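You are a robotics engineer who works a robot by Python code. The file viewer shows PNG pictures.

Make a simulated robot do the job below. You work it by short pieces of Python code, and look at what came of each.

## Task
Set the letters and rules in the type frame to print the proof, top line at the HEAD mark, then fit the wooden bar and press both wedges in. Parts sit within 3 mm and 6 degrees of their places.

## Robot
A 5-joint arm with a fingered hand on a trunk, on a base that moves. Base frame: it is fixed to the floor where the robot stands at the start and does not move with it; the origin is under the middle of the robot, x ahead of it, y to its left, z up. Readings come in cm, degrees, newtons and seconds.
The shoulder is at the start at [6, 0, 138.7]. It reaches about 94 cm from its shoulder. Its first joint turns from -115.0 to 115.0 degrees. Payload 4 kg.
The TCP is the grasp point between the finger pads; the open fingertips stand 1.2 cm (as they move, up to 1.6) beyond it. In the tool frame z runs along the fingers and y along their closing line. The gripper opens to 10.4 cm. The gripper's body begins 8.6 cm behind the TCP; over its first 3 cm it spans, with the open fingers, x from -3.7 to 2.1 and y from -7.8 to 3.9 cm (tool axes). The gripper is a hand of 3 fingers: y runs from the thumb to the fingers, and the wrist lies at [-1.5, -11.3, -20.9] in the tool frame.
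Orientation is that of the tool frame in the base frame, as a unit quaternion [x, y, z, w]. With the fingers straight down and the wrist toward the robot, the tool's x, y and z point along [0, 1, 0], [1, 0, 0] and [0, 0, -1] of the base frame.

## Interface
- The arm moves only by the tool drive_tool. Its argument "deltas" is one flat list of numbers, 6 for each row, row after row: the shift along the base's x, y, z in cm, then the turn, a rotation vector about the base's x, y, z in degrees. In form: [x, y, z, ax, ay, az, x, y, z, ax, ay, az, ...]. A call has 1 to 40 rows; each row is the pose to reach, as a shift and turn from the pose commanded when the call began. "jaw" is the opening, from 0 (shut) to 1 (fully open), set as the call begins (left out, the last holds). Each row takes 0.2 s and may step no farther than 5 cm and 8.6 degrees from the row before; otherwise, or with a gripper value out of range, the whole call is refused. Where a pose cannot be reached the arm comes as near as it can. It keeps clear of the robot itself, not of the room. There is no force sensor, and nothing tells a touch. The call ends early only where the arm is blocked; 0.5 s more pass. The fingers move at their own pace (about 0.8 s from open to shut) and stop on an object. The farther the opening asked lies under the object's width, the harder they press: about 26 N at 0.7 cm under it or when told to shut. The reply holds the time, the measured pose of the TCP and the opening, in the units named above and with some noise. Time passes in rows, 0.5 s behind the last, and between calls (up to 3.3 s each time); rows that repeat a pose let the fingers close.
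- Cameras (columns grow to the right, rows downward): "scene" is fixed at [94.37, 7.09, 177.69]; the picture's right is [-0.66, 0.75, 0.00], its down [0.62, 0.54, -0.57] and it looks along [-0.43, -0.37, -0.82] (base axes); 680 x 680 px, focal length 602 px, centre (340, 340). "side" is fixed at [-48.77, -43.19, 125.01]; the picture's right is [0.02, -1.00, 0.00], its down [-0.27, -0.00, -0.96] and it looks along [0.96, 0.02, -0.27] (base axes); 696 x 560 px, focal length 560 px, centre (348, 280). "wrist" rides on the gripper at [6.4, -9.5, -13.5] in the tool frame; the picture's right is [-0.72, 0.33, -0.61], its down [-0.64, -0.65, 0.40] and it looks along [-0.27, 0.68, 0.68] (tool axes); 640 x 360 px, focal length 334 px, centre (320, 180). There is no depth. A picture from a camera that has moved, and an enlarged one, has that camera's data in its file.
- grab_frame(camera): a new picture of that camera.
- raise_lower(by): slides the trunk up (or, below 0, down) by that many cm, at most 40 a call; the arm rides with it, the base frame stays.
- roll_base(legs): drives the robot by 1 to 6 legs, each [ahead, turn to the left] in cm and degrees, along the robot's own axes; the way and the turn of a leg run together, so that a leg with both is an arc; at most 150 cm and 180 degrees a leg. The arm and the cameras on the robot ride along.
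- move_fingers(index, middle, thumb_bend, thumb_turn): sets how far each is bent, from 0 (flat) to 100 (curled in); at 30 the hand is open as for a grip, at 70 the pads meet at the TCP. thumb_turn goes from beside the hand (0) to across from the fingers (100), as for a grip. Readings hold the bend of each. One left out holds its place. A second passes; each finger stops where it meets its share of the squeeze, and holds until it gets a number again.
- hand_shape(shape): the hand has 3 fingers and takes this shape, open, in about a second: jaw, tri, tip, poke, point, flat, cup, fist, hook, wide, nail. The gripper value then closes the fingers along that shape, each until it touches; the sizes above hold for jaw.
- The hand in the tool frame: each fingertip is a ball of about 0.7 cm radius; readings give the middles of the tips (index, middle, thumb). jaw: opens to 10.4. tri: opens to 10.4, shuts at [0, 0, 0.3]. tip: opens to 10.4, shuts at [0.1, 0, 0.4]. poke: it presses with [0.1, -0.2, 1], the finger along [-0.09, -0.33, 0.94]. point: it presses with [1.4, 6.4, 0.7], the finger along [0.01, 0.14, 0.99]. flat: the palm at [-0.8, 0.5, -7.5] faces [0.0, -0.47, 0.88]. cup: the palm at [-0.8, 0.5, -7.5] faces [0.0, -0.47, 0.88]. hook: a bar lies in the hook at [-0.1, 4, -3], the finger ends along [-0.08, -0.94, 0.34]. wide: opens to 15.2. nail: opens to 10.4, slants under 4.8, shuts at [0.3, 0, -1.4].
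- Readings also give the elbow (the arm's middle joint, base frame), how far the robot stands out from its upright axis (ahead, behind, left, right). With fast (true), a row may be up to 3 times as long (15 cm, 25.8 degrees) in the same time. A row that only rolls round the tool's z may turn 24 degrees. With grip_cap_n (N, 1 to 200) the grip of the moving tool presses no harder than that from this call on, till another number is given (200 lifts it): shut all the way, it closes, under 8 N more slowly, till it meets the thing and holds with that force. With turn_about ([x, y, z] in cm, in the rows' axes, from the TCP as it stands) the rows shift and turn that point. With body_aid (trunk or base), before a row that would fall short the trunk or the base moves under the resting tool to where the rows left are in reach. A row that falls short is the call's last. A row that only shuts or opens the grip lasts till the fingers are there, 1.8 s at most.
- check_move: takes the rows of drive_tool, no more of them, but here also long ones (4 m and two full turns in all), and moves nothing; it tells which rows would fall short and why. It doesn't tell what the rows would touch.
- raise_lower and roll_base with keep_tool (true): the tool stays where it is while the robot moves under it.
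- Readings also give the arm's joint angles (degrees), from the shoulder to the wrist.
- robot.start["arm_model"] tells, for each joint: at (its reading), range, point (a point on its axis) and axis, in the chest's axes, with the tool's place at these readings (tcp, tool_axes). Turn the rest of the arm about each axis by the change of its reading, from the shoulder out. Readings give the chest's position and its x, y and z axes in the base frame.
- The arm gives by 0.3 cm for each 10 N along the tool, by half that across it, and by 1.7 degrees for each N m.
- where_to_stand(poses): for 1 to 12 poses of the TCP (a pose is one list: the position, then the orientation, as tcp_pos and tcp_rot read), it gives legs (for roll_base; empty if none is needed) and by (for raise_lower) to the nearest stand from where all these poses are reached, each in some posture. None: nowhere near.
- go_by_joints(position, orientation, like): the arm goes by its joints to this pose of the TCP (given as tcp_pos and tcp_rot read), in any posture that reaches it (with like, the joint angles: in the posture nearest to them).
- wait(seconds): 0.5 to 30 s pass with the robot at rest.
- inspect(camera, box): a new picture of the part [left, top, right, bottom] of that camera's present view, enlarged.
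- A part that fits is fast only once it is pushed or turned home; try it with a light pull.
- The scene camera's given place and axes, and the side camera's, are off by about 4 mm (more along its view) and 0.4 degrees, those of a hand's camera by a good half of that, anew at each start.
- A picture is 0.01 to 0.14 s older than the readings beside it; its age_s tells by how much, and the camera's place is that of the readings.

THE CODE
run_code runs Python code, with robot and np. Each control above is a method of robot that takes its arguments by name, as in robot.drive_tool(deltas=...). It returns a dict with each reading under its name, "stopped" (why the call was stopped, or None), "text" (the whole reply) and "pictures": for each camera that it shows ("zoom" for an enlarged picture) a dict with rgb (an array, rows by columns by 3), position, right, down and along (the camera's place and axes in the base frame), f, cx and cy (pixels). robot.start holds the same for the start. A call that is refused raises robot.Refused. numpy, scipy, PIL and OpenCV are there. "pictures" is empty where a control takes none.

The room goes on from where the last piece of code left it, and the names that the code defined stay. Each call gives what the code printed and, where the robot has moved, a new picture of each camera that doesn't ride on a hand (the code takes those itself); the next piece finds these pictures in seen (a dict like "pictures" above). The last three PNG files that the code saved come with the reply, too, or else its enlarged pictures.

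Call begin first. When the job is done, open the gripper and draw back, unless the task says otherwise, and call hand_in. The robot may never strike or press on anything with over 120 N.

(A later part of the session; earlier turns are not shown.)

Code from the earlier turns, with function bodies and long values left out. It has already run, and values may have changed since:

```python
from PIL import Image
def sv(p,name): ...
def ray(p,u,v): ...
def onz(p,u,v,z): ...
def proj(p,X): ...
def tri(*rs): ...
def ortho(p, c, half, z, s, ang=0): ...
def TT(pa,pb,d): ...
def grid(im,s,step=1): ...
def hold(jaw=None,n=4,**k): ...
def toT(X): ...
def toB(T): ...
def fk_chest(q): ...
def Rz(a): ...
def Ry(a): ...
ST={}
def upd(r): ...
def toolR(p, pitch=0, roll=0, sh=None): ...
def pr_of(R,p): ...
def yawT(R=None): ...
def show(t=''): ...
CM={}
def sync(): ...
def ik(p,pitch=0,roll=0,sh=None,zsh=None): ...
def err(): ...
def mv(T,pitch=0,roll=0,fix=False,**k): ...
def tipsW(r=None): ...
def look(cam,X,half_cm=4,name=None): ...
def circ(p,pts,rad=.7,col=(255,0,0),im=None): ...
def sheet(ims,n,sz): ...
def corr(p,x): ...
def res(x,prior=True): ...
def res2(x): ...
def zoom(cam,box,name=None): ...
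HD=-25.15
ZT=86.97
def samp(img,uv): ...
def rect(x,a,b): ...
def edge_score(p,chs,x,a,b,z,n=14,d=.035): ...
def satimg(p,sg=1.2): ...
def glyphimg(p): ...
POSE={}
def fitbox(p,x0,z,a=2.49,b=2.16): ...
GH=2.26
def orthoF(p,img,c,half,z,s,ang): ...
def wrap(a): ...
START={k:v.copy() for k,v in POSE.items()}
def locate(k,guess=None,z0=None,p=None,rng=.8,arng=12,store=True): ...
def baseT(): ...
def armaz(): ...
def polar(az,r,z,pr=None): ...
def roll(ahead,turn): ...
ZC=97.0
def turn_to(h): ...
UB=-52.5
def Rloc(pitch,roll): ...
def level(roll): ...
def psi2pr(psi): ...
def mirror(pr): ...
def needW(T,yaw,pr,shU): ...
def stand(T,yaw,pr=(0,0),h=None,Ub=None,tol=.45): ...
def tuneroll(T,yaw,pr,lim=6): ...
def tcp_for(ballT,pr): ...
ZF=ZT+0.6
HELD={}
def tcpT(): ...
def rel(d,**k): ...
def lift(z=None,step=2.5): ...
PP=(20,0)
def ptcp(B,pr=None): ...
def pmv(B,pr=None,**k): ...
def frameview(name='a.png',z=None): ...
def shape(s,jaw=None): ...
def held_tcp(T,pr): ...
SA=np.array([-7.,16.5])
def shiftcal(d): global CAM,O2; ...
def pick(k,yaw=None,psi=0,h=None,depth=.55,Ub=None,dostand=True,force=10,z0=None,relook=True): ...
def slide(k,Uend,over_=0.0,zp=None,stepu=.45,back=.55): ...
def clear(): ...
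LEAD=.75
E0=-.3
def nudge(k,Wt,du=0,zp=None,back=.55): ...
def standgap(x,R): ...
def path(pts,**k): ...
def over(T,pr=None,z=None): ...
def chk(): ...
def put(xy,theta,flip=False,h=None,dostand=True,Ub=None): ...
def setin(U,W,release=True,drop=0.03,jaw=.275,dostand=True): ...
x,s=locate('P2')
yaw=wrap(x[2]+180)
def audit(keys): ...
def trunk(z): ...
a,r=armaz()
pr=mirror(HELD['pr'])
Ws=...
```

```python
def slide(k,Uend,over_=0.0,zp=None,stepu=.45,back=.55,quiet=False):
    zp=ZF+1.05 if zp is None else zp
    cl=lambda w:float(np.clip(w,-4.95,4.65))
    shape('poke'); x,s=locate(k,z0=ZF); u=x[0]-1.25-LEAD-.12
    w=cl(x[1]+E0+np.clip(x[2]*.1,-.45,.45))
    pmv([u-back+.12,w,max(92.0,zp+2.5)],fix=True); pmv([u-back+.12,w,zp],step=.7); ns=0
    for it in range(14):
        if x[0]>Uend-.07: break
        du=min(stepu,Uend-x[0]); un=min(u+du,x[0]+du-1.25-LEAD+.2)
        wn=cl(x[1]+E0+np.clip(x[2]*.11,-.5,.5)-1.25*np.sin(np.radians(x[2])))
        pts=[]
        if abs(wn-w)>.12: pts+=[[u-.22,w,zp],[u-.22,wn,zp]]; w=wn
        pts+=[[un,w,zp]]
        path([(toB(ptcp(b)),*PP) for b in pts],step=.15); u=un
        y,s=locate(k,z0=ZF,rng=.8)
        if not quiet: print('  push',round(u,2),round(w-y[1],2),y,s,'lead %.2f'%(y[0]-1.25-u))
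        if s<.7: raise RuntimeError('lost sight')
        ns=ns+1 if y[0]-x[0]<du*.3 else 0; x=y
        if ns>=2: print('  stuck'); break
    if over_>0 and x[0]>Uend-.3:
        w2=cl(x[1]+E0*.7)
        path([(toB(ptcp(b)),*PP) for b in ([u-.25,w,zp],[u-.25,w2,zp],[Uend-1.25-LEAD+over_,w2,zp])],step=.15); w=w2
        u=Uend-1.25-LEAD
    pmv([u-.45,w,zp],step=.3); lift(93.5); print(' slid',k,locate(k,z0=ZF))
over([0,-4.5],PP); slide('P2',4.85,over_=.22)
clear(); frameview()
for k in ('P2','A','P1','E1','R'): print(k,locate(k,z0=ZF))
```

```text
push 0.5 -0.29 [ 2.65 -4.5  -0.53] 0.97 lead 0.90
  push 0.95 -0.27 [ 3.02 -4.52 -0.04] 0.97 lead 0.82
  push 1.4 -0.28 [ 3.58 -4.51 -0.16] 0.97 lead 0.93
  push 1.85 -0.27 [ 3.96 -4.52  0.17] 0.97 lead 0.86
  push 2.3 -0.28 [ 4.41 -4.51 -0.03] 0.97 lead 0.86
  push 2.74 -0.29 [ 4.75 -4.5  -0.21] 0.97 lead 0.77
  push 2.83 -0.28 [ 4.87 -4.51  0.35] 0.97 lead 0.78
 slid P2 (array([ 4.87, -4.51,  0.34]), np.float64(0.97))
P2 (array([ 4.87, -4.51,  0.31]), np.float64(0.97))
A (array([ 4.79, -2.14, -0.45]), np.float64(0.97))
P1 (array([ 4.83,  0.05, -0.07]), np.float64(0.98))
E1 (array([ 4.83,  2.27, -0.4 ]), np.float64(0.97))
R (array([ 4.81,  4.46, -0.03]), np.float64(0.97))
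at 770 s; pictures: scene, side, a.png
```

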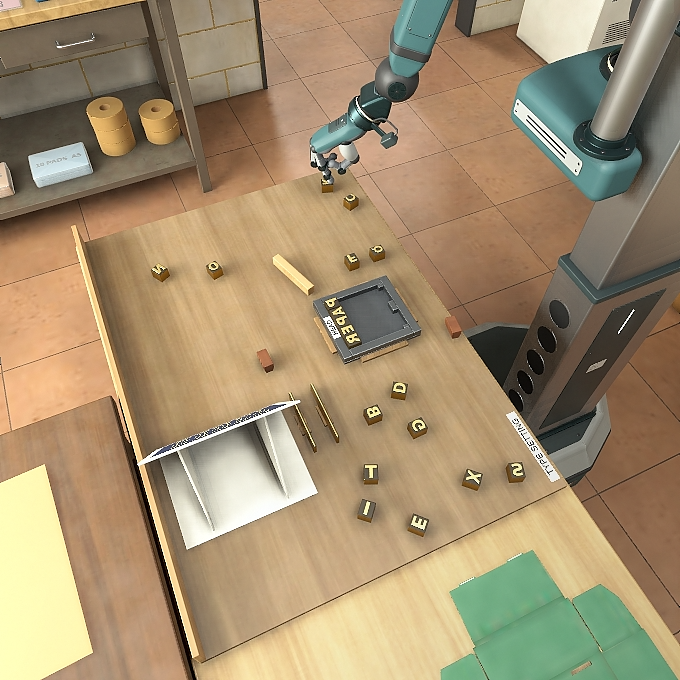

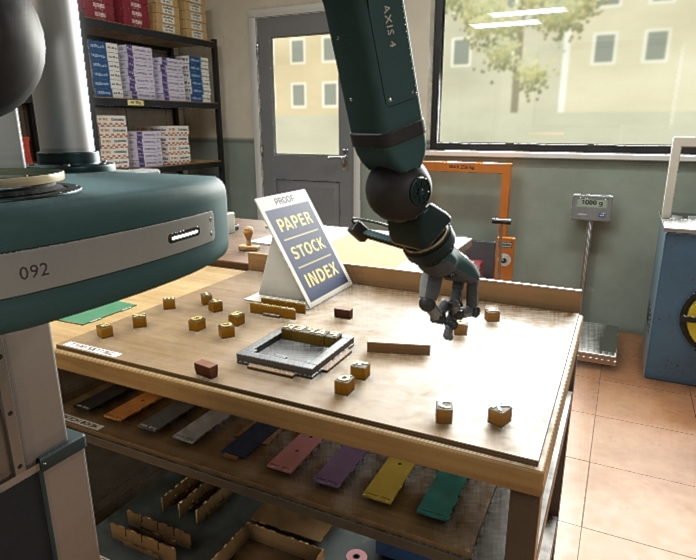

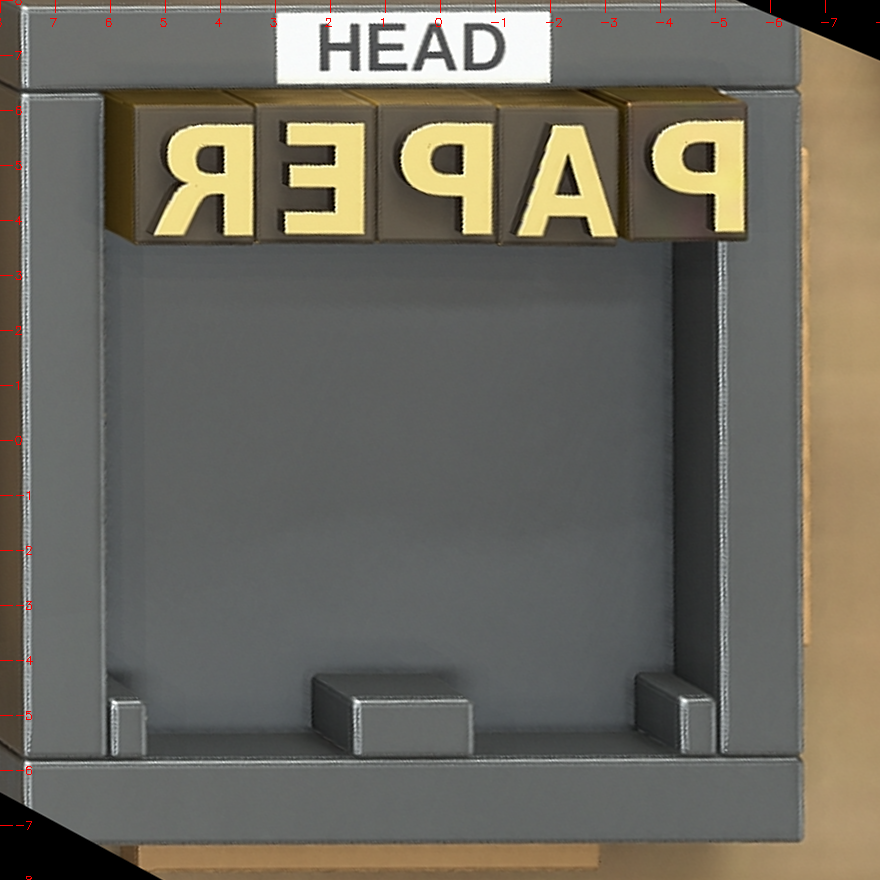

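```python
def setrow(U,W,zin,side=-.35,jaw=.275,drop=.04,release=True,dostand=True,press=0.0):
    # come down beside the place, shift over at height zin, then go down
    k=HELD['k']; tgt=np.array([U,W,0.]); t1=tgt+[0,side,0]
    if dostand: stand(tgt,-HELD['dth'],h=-90); over(tgt,(0,0))
    pr=tuneroll(t1,-HELD['dth'],(0,0)); hv=2.6
    mv(held_tcp([t1[0],t1[1],ZF+hv],pr),*pr,fix=True); chk()
    def servo(t,hz,n,tol,ang=True):
        for it in range(n+1):
            x,s=locate(k,t,z0=ZF+hz,store=False); print('  h%.1f'%hz,x,s,end=';')
            if s<.7 or np.linalg.norm(x[:2]-t[:2])>.8 or abs(x[2])>6: raise RuntimeError('check the held letter')
            if it==n or (np.linalg.norm(x[:2]-t[:2])<tol and (abs(x[2])<1 or not ang)): break
            c=tcpT()+np.r_[(t[:2]-x[:2])*.85,0]; pr=tuneroll(c,yawT(CM['R'])-(x[2]*.7 if ang else 0),CM['pr']); mv(c,*pr,step=.2,tail=1)
        print(); return x
    def go(d):
        c=tcpT()+d; mv(c,*tuneroll(c,yawT(CM['R']),CM['pr']),step=.25,tail=1)
    x=servo(t1,hv,2,.1)
    go([0,0,zin-hv]); x=servo(t1,zin,0,1)
    go(np.r_[tgt[:2]-x[:2]+[0,press],0]); x=servo(tgt,zin,2,.07,False)
    go([0,0,(drop-zin)/2]); x=servo(tgt,(zin+drop)/2,0,1)
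    if np.linalg.norm(x[:2]-tgt[:2])>.3: raise RuntimeError('not going down')
    go([0,0,(drop-zin)/2]); x=servo(tgt,drop,1,.07,False)
    if np.linalg.norm(x[:2]-tgt[:2])>.3 or abs(x[2])>4: raise RuntimeError('not seated')
    if release:
        upd(hold(jaw,4)); lift(93.5); POSE[k]=tgt; print(' set',k,locate(k,z0=ZF))
shape('tip',.37)
pick('K',-19,psi=10,h=-90)
put(SA,2,flip=True,h=-90)
pick('K',h=-90)
setrow(0.3,4.49,.7,release=False)
sv(look('scene',toB([1,2,89]),7),'a.png'); sv(look('side',ST['p'],6),'b.png')
```

```text
before K (array([ -7.73, -36.09, 160.79]), np.float64(0.78))
stand [-52.53  -6.09 -90.15] yaw there -19.0 want -19.2 r 50.8
gripped K [ -7.73 -36.09 160.79] 0.58 w 2.12 b [ 0.17 -0.02  1.75] dth -179.8 pr [  0.64 -12.28] [-0.08, 1.59, 0.43] [-0.06, -1.87, 0.28]
stand [-52.4   29.7  -89.98] yaw there -178.3 want -178.2 r 46.0
put K expected [-7.   16.5   1.99] seen (array([-6.84, 16.52,  3.26]), np.float64(0.99))
before K (array([-6.84, 16.52,  3.29]), np.float64(0.99))
stand [-52.44  18.15 -89.99] yaw there 3.6 want 3.3 r 45.8
gripped K [-6.75 16.56  3.59] 0.94 w 2.31 b [0.01 0.07 1.76] dth 0.7 pr [0.   0.33] [0.05, 1.59, 0.38] [0.05, -1.86, 0.21]
stand [-52.38   9.45 -90.  ] yaw there -0.5 want -0.7 r 52.7
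  h2.6 [0.14 4.18 0.31] 0.99;  h2.6 [ 0.27  4.22 -0.89] 0.99;
  h0.7 [ 0.28  4.15 -0.95] 0.99;
  h0.7 [ 0.23  4.45 -0.64] 0.98;  h0.7 [0.28 4.49 0.14] 0.97;
  h0.4 [0.3  4.41 0.27] 0.98;
  h0.0 [0.32 4.42 0.37] 0.99;
at 835 s; pictures: scene, side, a.png, b.png
```

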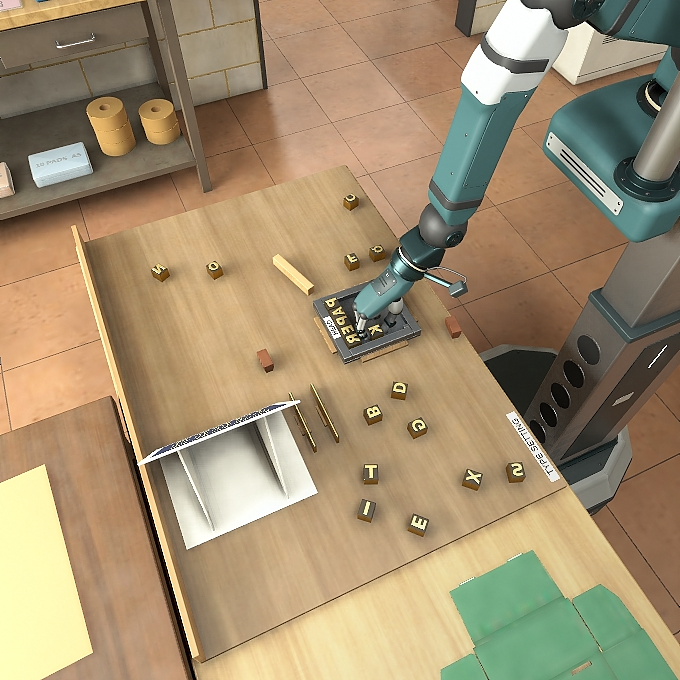

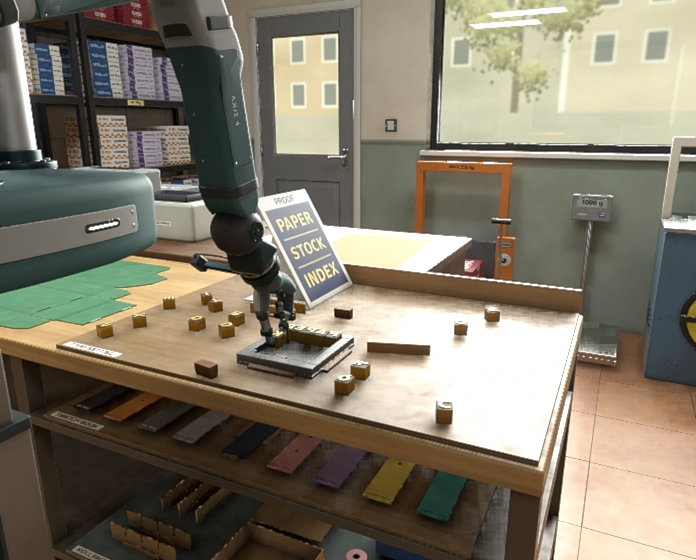

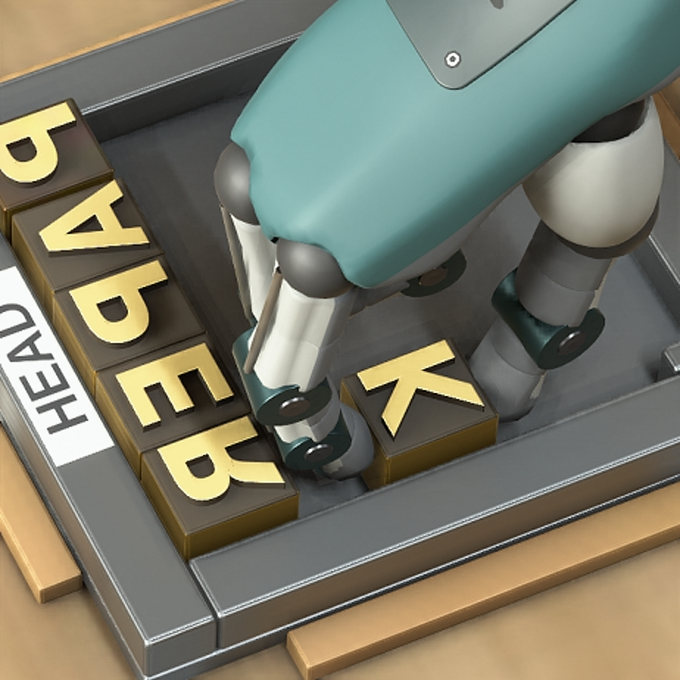

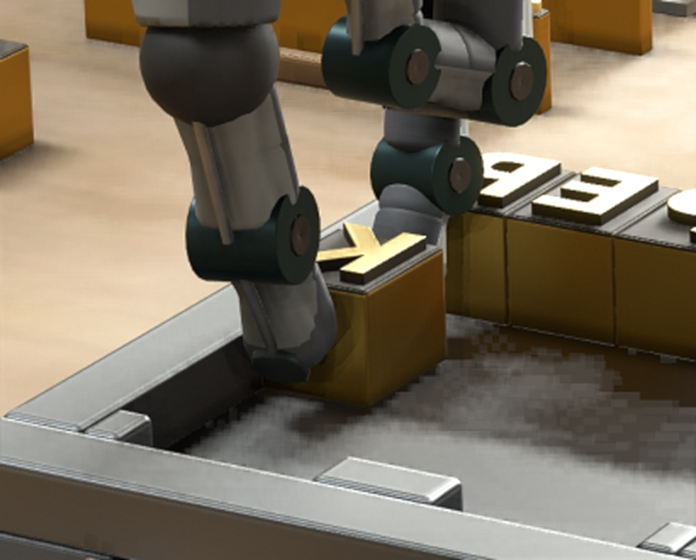

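```python
upd(hold(.262,4)); print(ST['r']['fingertips']); lift(93.5); POSE['K']=np.array([.3,4.45,0]); print(locate('K',z0=ZF),locate('R',z0=ZF))
clear(); shape('tip',.37)
pick('C',18,psi=20,h=-90)
put(SA,2,flip=True,h=-90)
pick('C',h=-90,depth=.5)
setrow(0.3,2.27,1.4,jaw=.262,press=0.0)
clear(); frameview()
for k in ('K','C'): print(k,locate(k,z0=ZF))
```

```text
[[0.11, 1.87, 0.36], [-0.79, -0.21, -5.86], [-0.04, -2.2, 0.36]]
(array([0.3 , 4.45, 0.16]), np.float64(0.98)) (array([ 4.8 ,  4.46, -0.02]), np.float64(0.97))
before C (array([ -10.34,  -29.2 , -167.04]), np.float64(0.7))
stand [-52.39 -22.26 -89.91] yaw there 18.9 want 18.6 r 42.0
gripped C [ -10.36  -29.22 -161.45] 0.35 w 2.1 b [ 0.37 -0.02  1.72] dth -179.8 pr [  2.73 -24.97] [0.06, 1.44, 0.34] [0.02, -2.04, 0.3]
stand [-52.45  37.18 -90.04] yaw there -178.3 want -178.2 r 47.8
put C expected [-7.   16.5   1.85] seen (array([-6.89, 16.46,  2.02]), np.float64(0.98))
before C (array([-6.89, 16.46,  1.82]), np.float64(0.98))
stand [-52.53  19.28 -90.06] yaw there 2.1 want 1.8 r 45.7
gripped C [-6.96 16.49  2.38] 0.97 w 2.19 b [ 0.01 -0.08  1.81] dth 0.8 pr [0.   0.32] [0.12, 1.63, 0.43] [-0.07, -1.79, 0.17]
stand [-52.6    7.57 -90.07] yaw there -0.9 want -0.8 r 52.9
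  h2.6 [ 0.44  1.83 -0.91] 0.98;  h2.6 [ 0.3   1.93 -0.21] 0.98;
  h1.4 [ 0.36  1.97 -0.19] 0.98;
  h1.4 [0.29 2.26 1.19] 0.97;
  h0.7 [0.3  2.29 1.38] 0.97;
  h0.0 [0.23 2.22 0.85] 0.98;  h0.0 [0.23 2.22 1.05] 0.98;
 set C (array([0.19, 2.2 , 0.92]), np.float64(0.97))
K (array([0.31, 4.45, 0.11]), np.float64(0.98))
C (array([0.2 , 2.2 , 1.37]), np.float64(0.98))
at 915 s; pictures: scene, side, a.png
```

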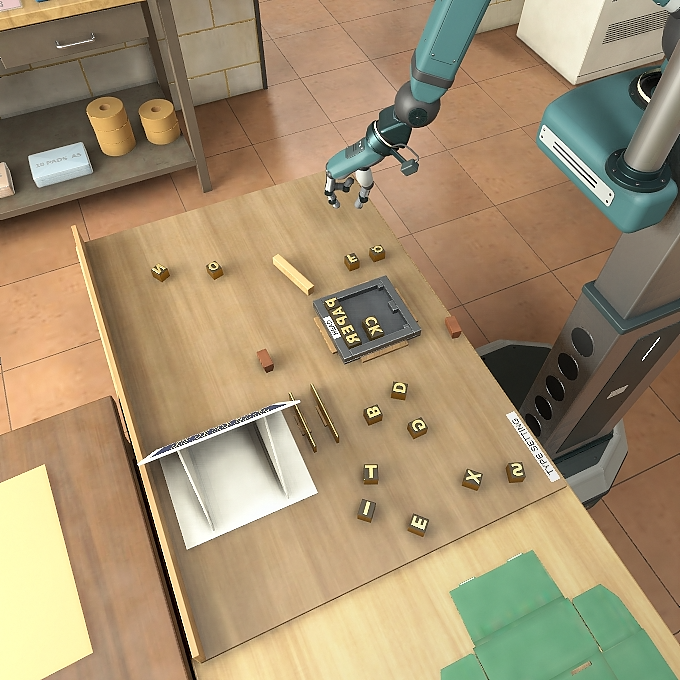

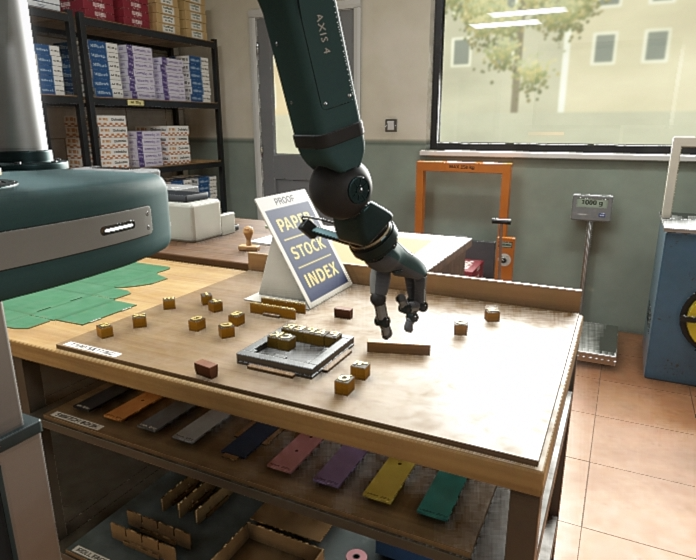

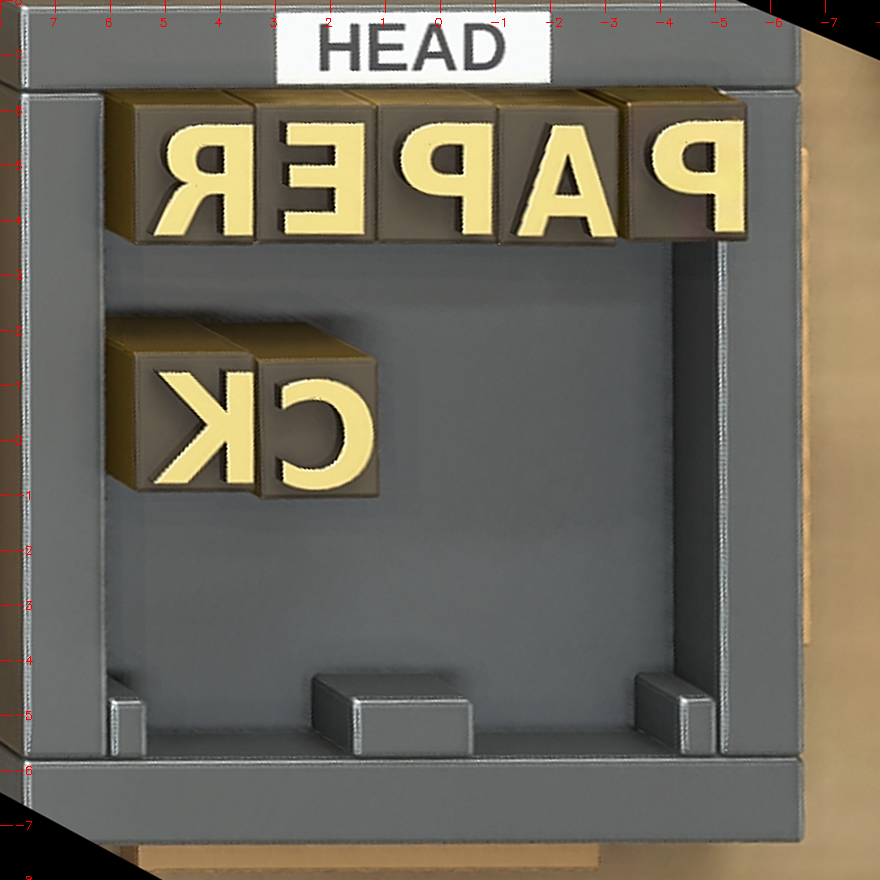

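```python
_loc0=locate
def locate(k,guess=None,z0=None,p=None,rng=.8,arng=12,store=True):
    x,s=_loc0(k,guess,z0,p,rng,arng,False)
    if store and s>.88: POSE[k]=x
    return x,float(s)
shape('tip',.37)
pick('O',15,psi=28,h=-90)
put(SA,-36)
sv(ST['putpic'],'b.png')
pick('O',h=-90,depth=.5)
setrow(0.25,0.03,1.4,jaw=.262)
clear(); frameview()
for k in ('K','C','O'): print(k,locate(k,z0=ZF))
```

```text
before O (array([ 22.21, -22.64, -74.57]), 0.96)
stand [-52.49   0.86 -90.08] yaw there 15.4 want 15.4 r 76.7
gripped O [ 22.21 -22.64 -74.57] 0.13 w 1.86 b [ 0.56 -0.02  1.65] dth -90.0 pr [  5.96 -35.98] [-0.04, 1.37, 0.34] [-0.05, -1.8, 0.33]
stand [-52.3  -11.01  90.59] yaw there 54.3 want 54.0 r 50.2
put O expected [ -7.    16.5  -35.85] seen (array([ -6.99,  16.48, -35.82]), 0.98)
before O (array([ -6.99,  16.48, -35.78]), 0.98)
stand [-52.34  53.39 -90.02] yaw there -35.9 want -35.8 r 54.9
gripped O [ -6.99  16.48 -35.78] 0.74 w 2.11 b [-0.02 -0.02  1.81] dth -0.2 pr [ 0.   -0.09] [0.01, 1.62, 0.48] [0.05, -1.84, 0.35]
stand [-52.41   4.24 -90.2 ] yaw there 0.3 want 0.2 r 52.7
  h2.6 [ 0.26 -0.54  0.7 ] 0.98;  h2.6 [ 0.25 -0.32  0.5 ] 0.98;
  h1.4 [ 0.25 -0.36  2.22] 0.98;
  h1.4 [0.26 0.05 3.6 ] 0.98;
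  h0.7 [0.24 0.07 3.72] 0.98;
  h0.0 [0.2  0.02 2.87] 0.97;
 set O (array([ 0.15, -0.  ,  0.25]), 0.98)
K (array([0.31, 4.45, 0.18]), 0.98)
C (array([0.19, 2.25, 0.35]), 0.98)
O (array([0.15, 0.  , 0.44]), 0.98)
at 1014 s; pictures: scene, side, b.png, a.png
```

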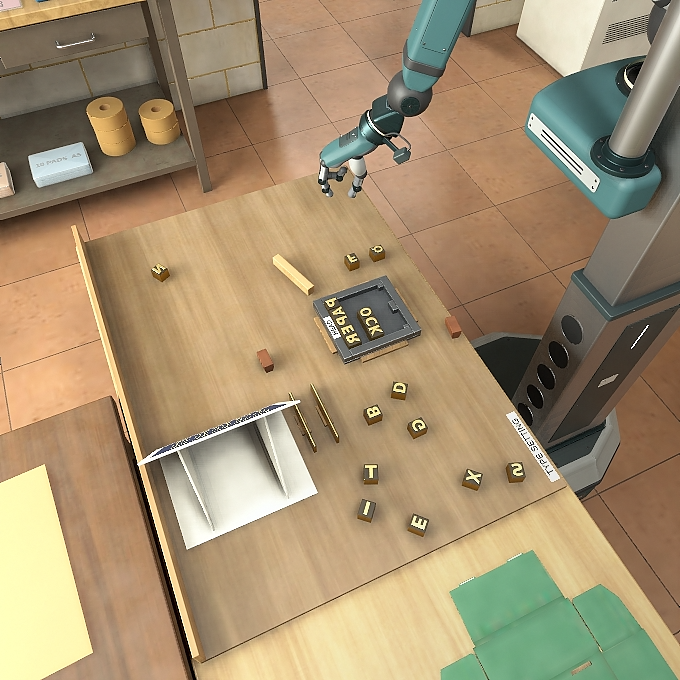

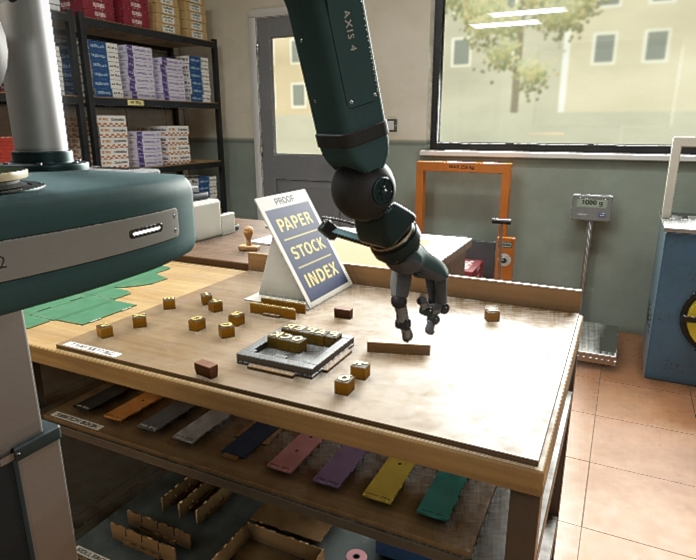

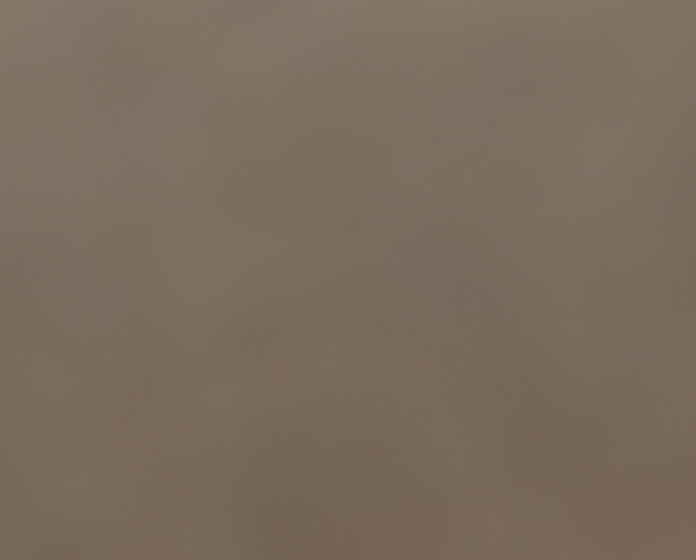

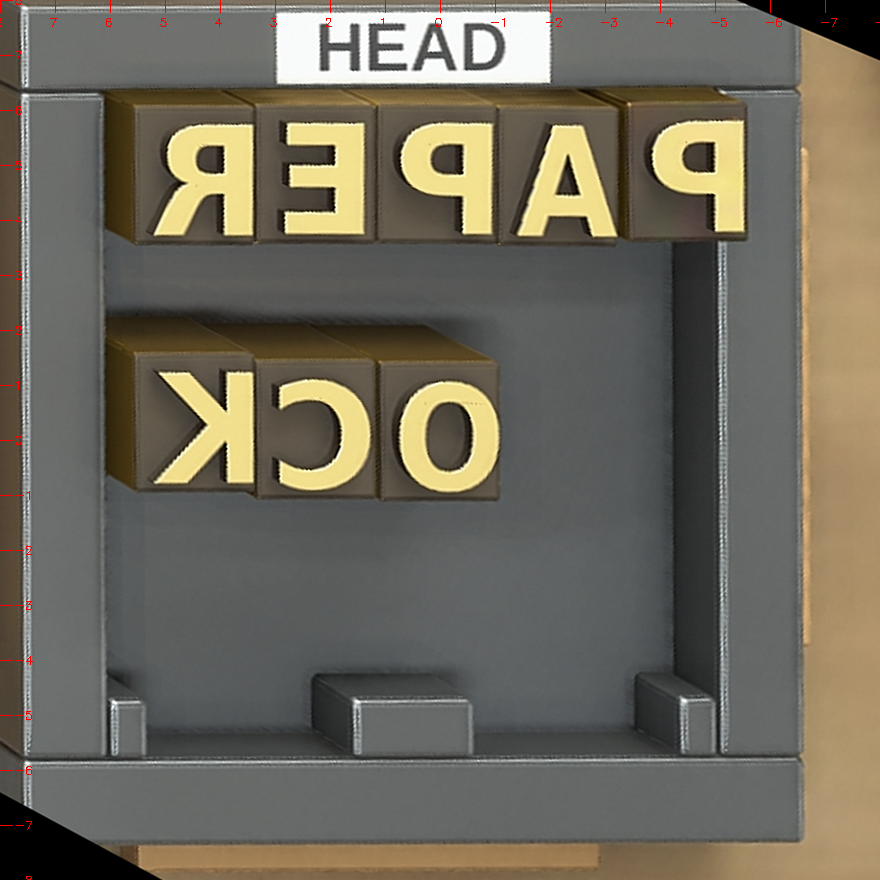

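```python
shape('tip',.37)
pick('T',-24,psi=8,h=-30)
put(SA,-42)
pick('T',h=-90,depth=.5)
setrow(0.2,-2.18,1.4,jaw=.262)
clear(); frameview()
for k in ('K','C','O','T'): print(k,locate(k,z0=ZF))
```

```text
before T (array([  12.57,   27.95, -113.72]), 0.97)
stand [-52.23  66.7  -29.6 ] yaw there -23.7 want -23.7 r 69.5
gripped T [  12.57   27.95 -113.72] 0.15 w 1.98 b [ 0.13 -0.02  1.76] dth -90.1 pr [  0.42 -10.03] [0.12, 1.56, 0.42] [-0.05, -1.65, 0.31]
stand [-51.68 -28.46  90.66] yaw there 48.2 want 48.1 r 59.3
put T expected [ -7.    16.5  -41.88] seen (array([ -6.78,  16.46, -43.2 ]), 0.97)
before T (array([ -6.78,  16.46, -43.24]), 0.97)
stand [-52.67  63.84 -89.18] yaw there -43.5 want -43.2 r 61.7
gripped T [ -6.72  16.38 -42.49] 0.76 w 2.25 b [-0.03  0.08  1.81] dth 0.6 pr [ 0.  -0.3] [-0.02, 1.81, 0.32] [0.01, -1.73, 0.32]
stand [-51.81   2.74 -89.26] yaw there -0.5 want -0.6 r 51.9
  h2.6 [ 0.17 -2.62  0.34] 0.97;
  h1.4 [ 0.19 -2.56 -0.77] 0.96;
  h1.4 [ 0.17 -2.23 -0.63] 0.97;
  h0.7 [ 0.13 -2.29 -0.5 ] 0.97;
  h0.0 [ 0.24 -2.2   0.25] 0.96;
 set T (array([ 0.18, -2.15,  0.06]), 0.97)
K (array([0.31, 4.45, 0.18]), 0.98)
C (array([0.18, 2.26, 0.23]), 0.98)
O (array([0.16, 0.05, 0.08]), 0.98)
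T (array([ 0.18, -2.15,  0.07]), 0.97)
at 1123 s; pictures: scene, side, a.png
```

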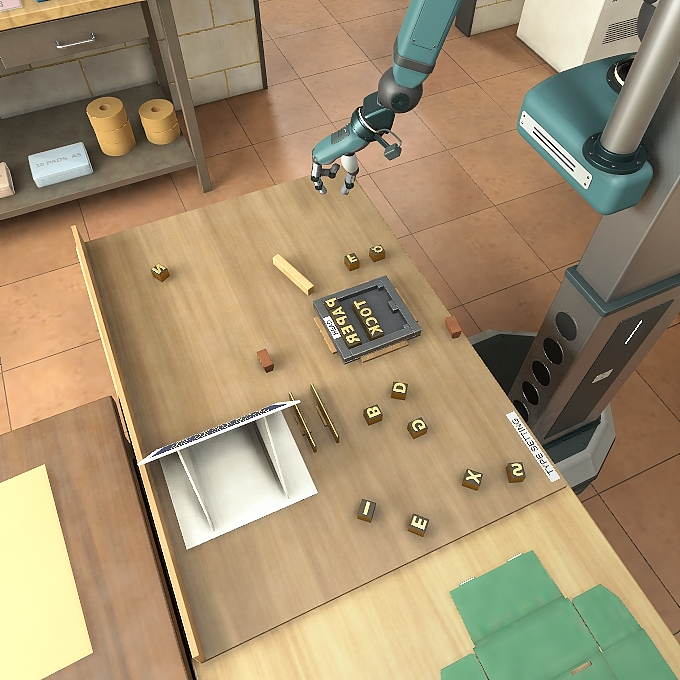

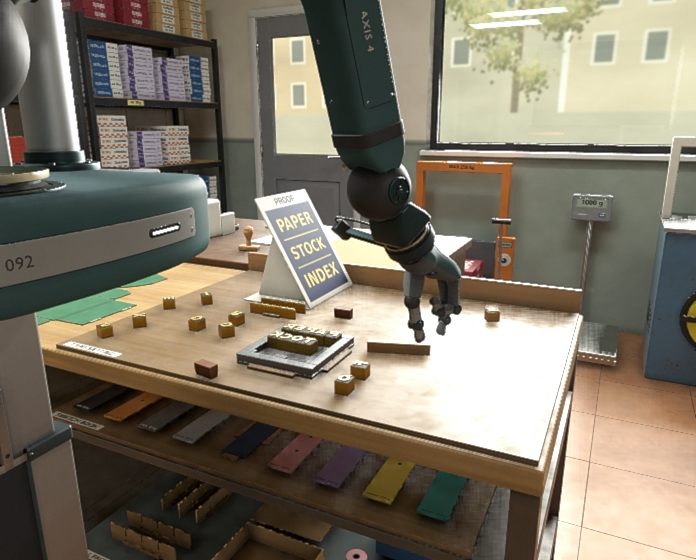

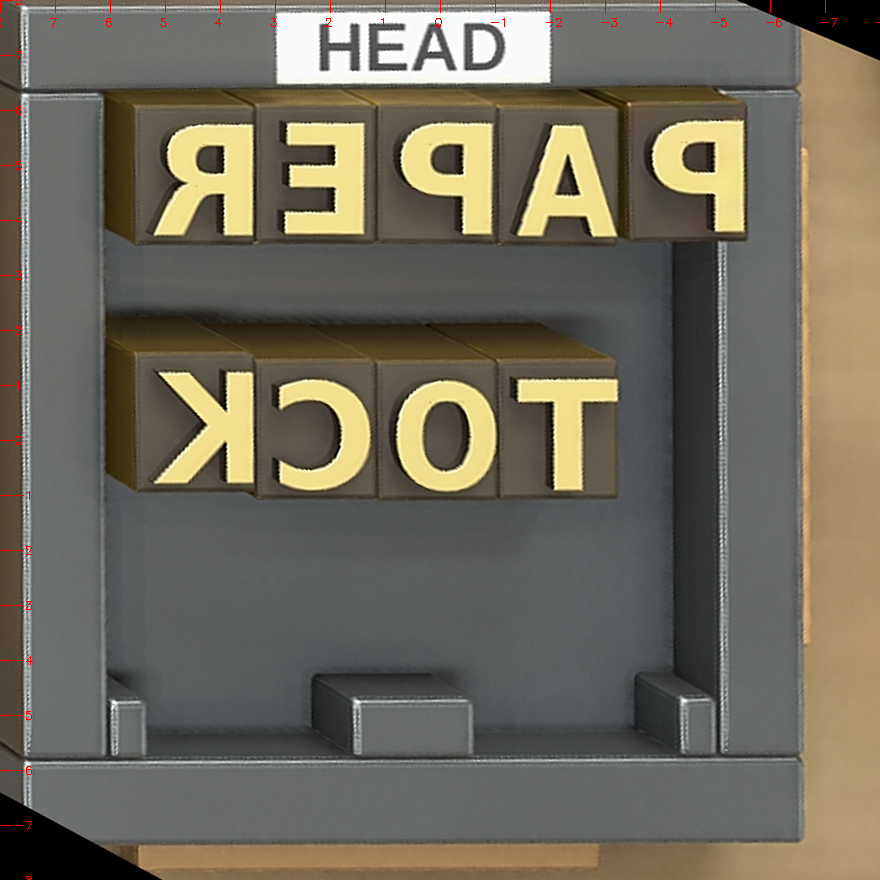

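```python
UB=-53.0
shape('tip',.37)
pick('S',70,psi=30)
put(SA,0,h=-90)
pick('S',h=-90,depth=.5)
setrow(0.2,-4.35,1.55,side=-.3,jaw=.262,release=False)
sv(look('scene',toB([1,-3,89]),7),'b.png')
```

```text
before S (array([-8.36, 36.99, 69.51]), 0.97)
stand [-51.76  -3.41  89.78] yaw there 69.5 want 69.5 r 55.4
gripped S [-8.36 36.99 69.51] 0.36 w 2.02 b [ 0.62 -0.02  1.63] dth -0.1 pr [  7.04 -38.81] [0.02, 1.66, 0.39] [-0.01, -1.87, 0.4]
stand [-52.92  49.85 -88.82] yaw there 0.3 want 0.1 r 53.3
put S expected [-7.   16.5   0.33] seen (array([-6.92, 16.54,  1.83]), 0.96)
before S (array([-6.92, 16.54,  1.75]), 0.96)
stand [-52.42  19.8  -88.89] yaw there 1.5 want 1.7 r 45.5
gripped S [-6.98 16.54  2.11] 0.92 w 2.18 b [-0.02 -0.08  1.81] dth 0.2 pr [ 0.   -0.23] [0.04, 1.69, 0.42] [0.0, -1.92, 0.27]
stand [-52.97   0.15 -91.84] yaw there -0.0 want -0.2 r 53.4
  h2.6 [ 0.24 -4.52  0.05] 0.96;  h2.6 [ 0.15 -4.66  0.1 ] 0.96;
  h1.6 [ 0.2  -4.7  -0.01] 0.96;
  h1.6 [ 0.17 -4.35  0.2 ] 0.96;
  h0.8 [ 0.23 -4.32  0.21] 0.96;
  h0.0 [ 0.21 -4.36  0.35] 0.95;
at 1213 s; pictures: scene, side, b.png
```

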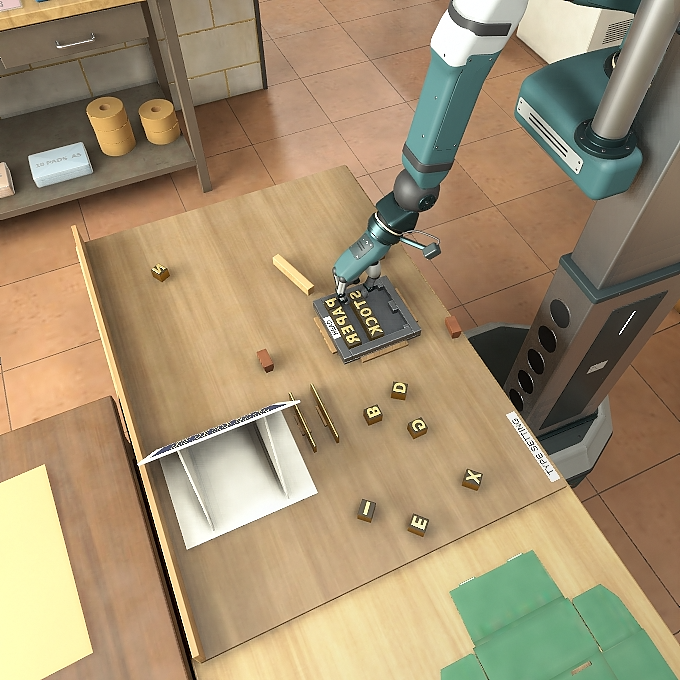

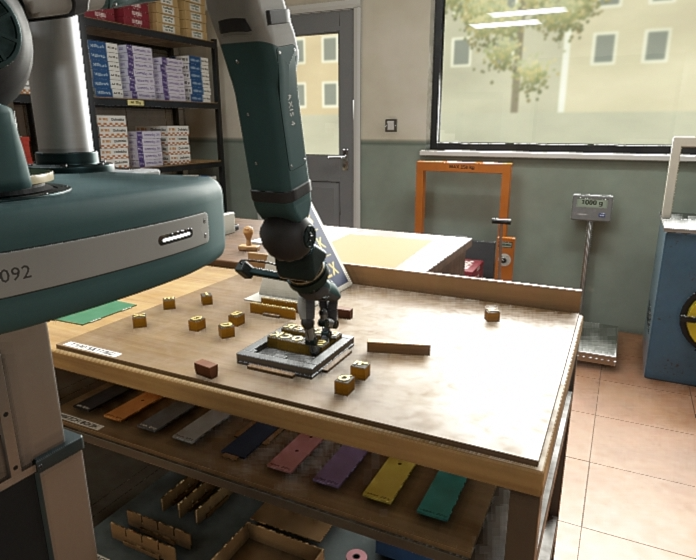

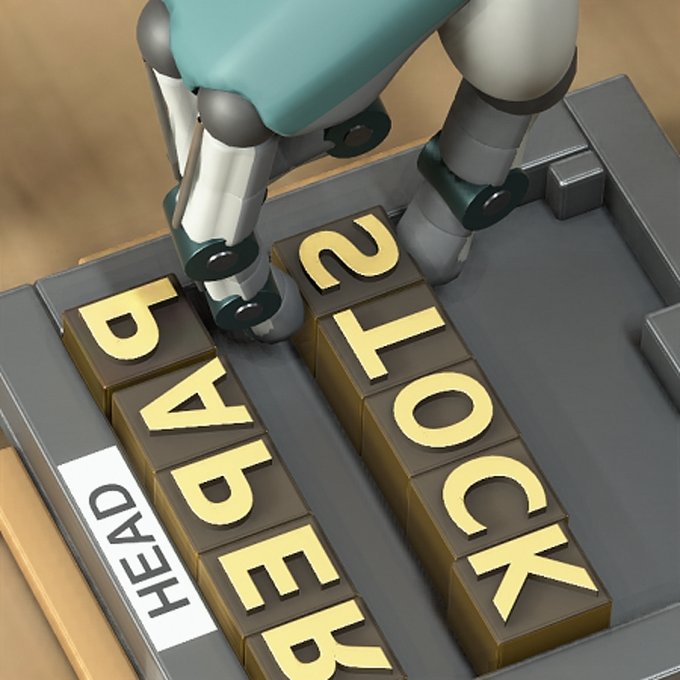

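```python
upd(hold(.262,4)); lift(93.5); POSE['S']=np.array([.2,-4.36,0]); print(locate('S',z0=ZF))
LEAD=.83
stand([0,0],0,h=-90); over([-2,0],PP)
for k in ('S','T','O','C','K'):
    locate(k,z0=ZF); slide(k,1.30,stepu=.4,quiet=True)
clear(); frameview()
for k in ('S','T','O','C','K'): print(k,locate(k,z0=ZF))
```

```text
(array([ 0.25, -4.42,  0.44]), 0.96)
stand [-52.82   4.21 -91.86] yaw there 0.3 want 0.0 r 53.0
 slid S (array([ 1.3 , -4.41,  1.96]), 0.96)
 slid T (array([ 1.33, -2.17,  1.07]), 0.97)
 slid O (array([1.37, 0.05, 1.1 ]), 0.98)
 slid C (array([1.32, 2.26, 0.14]), 0.98)
 slid K (array([1.34, 4.45, 0.14]), 0.98)
S (array([ 1.3 , -4.4 ,  2.09]), 0.96)
T (array([ 1.33, -2.17,  1.02]), 0.97)
O (array([1.37, 0.05, 1.06]), 0.98)
C (array([ 1.32,  2.26, -0.01]), 0.98)
K (array([1.34, 4.45, 0.14]), 0.99)
at 1272 s; pictures: scene, side, a.png
```

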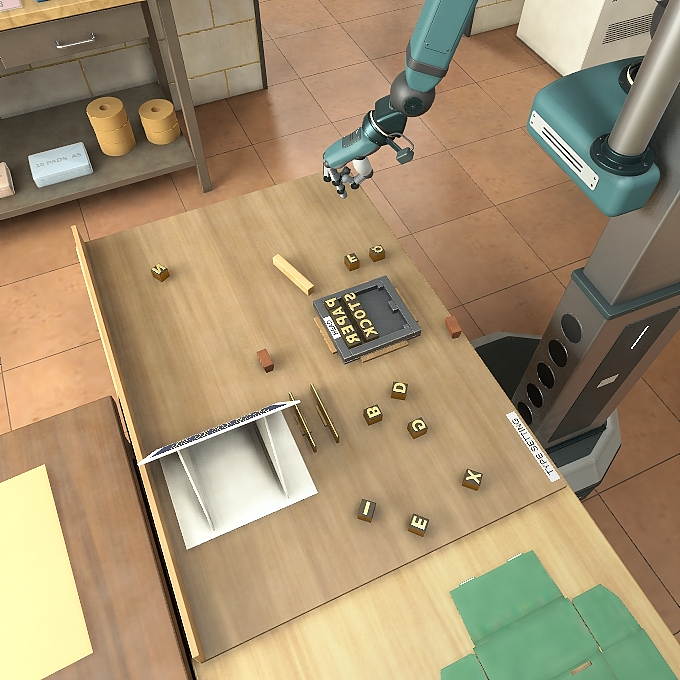

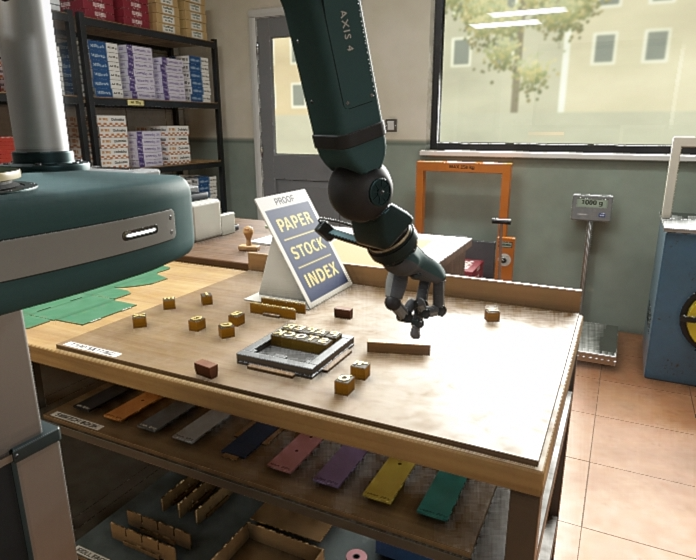

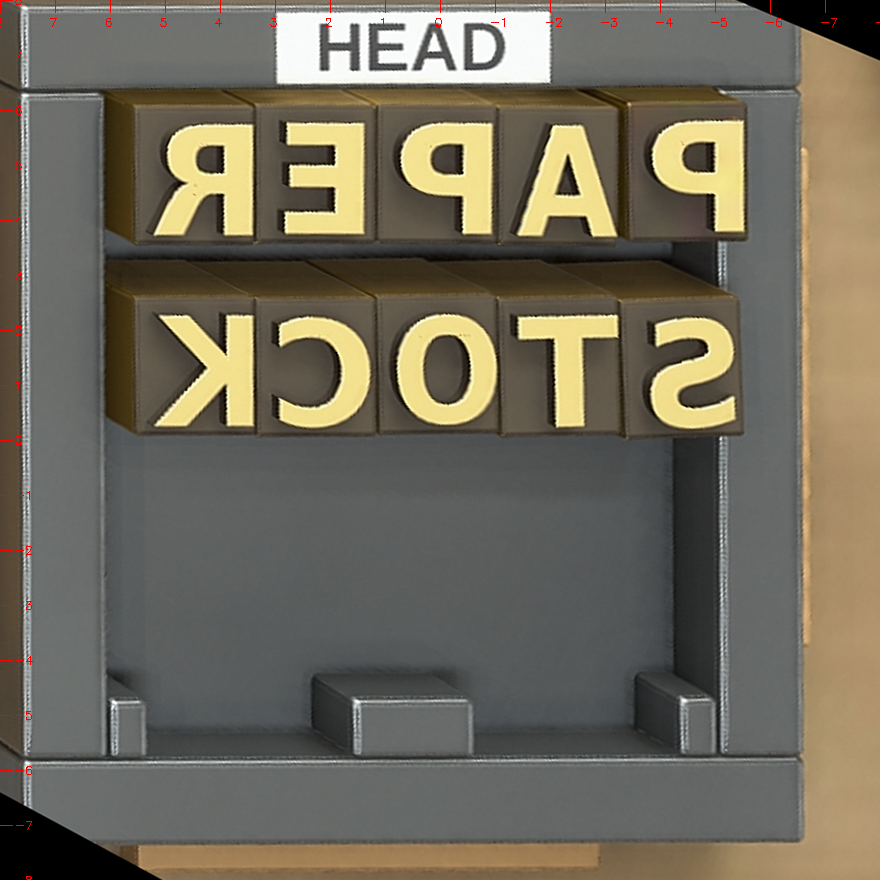

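```python
def rule_line(c,z,p=None,du=.6,half=6.2,name=None):
    # yellow printing line of a rule: returns left end, heading of its normal, visible span
    p=look('scene',toB([c[0],c[1],z]),7) if p is None else p
    s=50; G=orthoF(p,glyphimg(p),c,(half,du),z,s,0); H,W=G.shape
    ws=c[1]+(W/2-np.arange(W)-.5)/s; us=c[0]+(H/2-np.arange(H)-.5)/s
    m=G.sum(0); ok=(m>.5*np.percentile(m,80))&(m<1.6*np.percentile(m,80))&(m>3)
    uc=(G*us[:,None]).sum(0)/np.maximum(m,1e-6); idx=np.where(ok)[0]
    for it in range(3):
        a,b=np.polyfit(ws[idx],uc[idx],1); r=np.abs(uc[idx]-a*ws[idx]-b); idx=idx[r<max(.03,2*r.std())]
    if name: Image.fromarray(grid(ortho(p,toB(c[:2]),(7,3),z,70,HD),70)).save(name)
    ST['lastpic']=p
    return dict(wl=round(ws[idx].max()+.5/s,2),wr=round(ws[idx].min()-.5/s,2),u=round(a*c[1]+b,2),ang=round(-np.degrees(np.arctan(a)),2),n=len(idx)/s,th=round(float(np.median(m[idx]))/s,2))
print(rule_line([14.75,15.1],ZT+GH,name='a.png')); print(rule_line([18.75,15.1],ZT+GH,name='b.png'))
sv(look('side',toB([15,15,88]),7),'c.png')
```

```text
{'wl': np.float64(20.44), 'wr': np.float64(10.28), 'u': np.float64(14.93), 'ang': np.float64(0.31), 'n': 9.98, 'th': 0.16}
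{'wl': np.float64(20.44), 'wr': np.float64(10.28), 'u': np.float64(18.92), 'ang': np.float64(0.16), 'n': 8.54, 'th': 0.16}
at 1272 s; pictures: a.png, b.png, c.png
```

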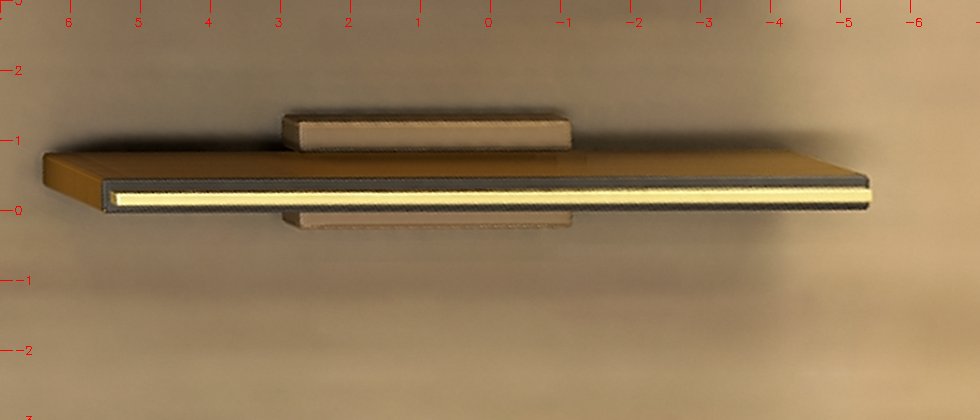

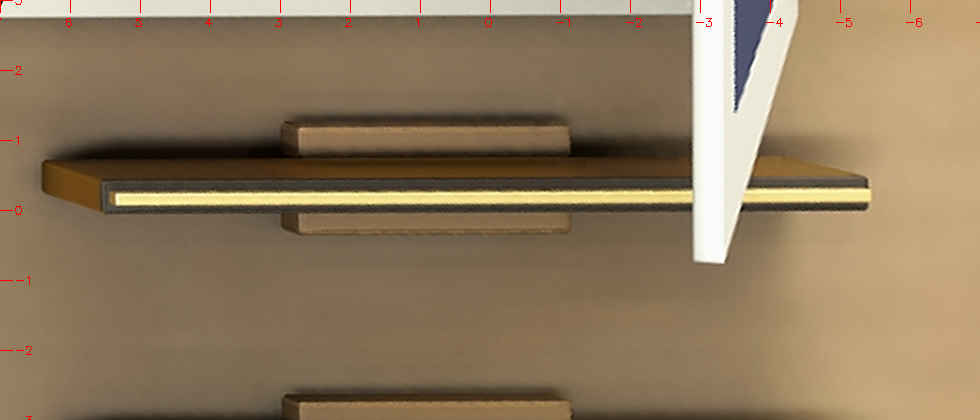

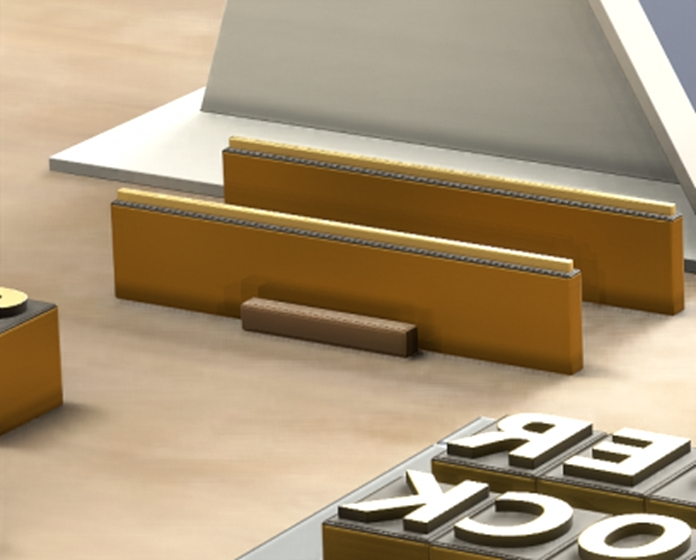

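```python
R1=np.array([14.93,15.04,0.3])
shape('tri',.16)
stand(R1,R1[2],h=-90); pr=tuneroll(R1,R1[2],(0,0)); over(R1,pr)
T=tcp_for([R1[0],R1[1]+.02,ZT+2-.35],pr); print('gap to stand',standgap(toB(T),toolR(toB(T),*pr)))
mv(T+[0,0,2.4],*pr,fix=True); mv(T,*pr,step=.5,tail=1); show(); print(ST['r']['fingertips'])
Image.fromarray(circ(look('scene',ST['p'],7),tipsW())).save('a.png'); p=look('side',ST['p']+[0,0,1],8); Image.fromarray(circ(p,tipsW())).save('b.png')
sv(robot.grab_frame(camera='wrist')['pictures']['wrist'],'c.png')
```

```text
stand [-52.97  18.84 -89.29] yaw there 0.6 want 0.3 r 67.9
gap to stand 1.9553488162814623
 tcpT [14.85 15.12 88.88] yaw 0.7 pitch -0.2 roll -0.1 q [-89.9  73.2  72.8  -2.7  -0.2] base [-52.95  18.86 131.01] -89.3 w 1.52 t 1284.7
[[0.7, 1.46, 0.39], [-0.94, 1.58, 0.43], [-0.02, -1.64, 0.29]]
at 1285 s; pictures: scene, side, a.png, b.png, c.png
```

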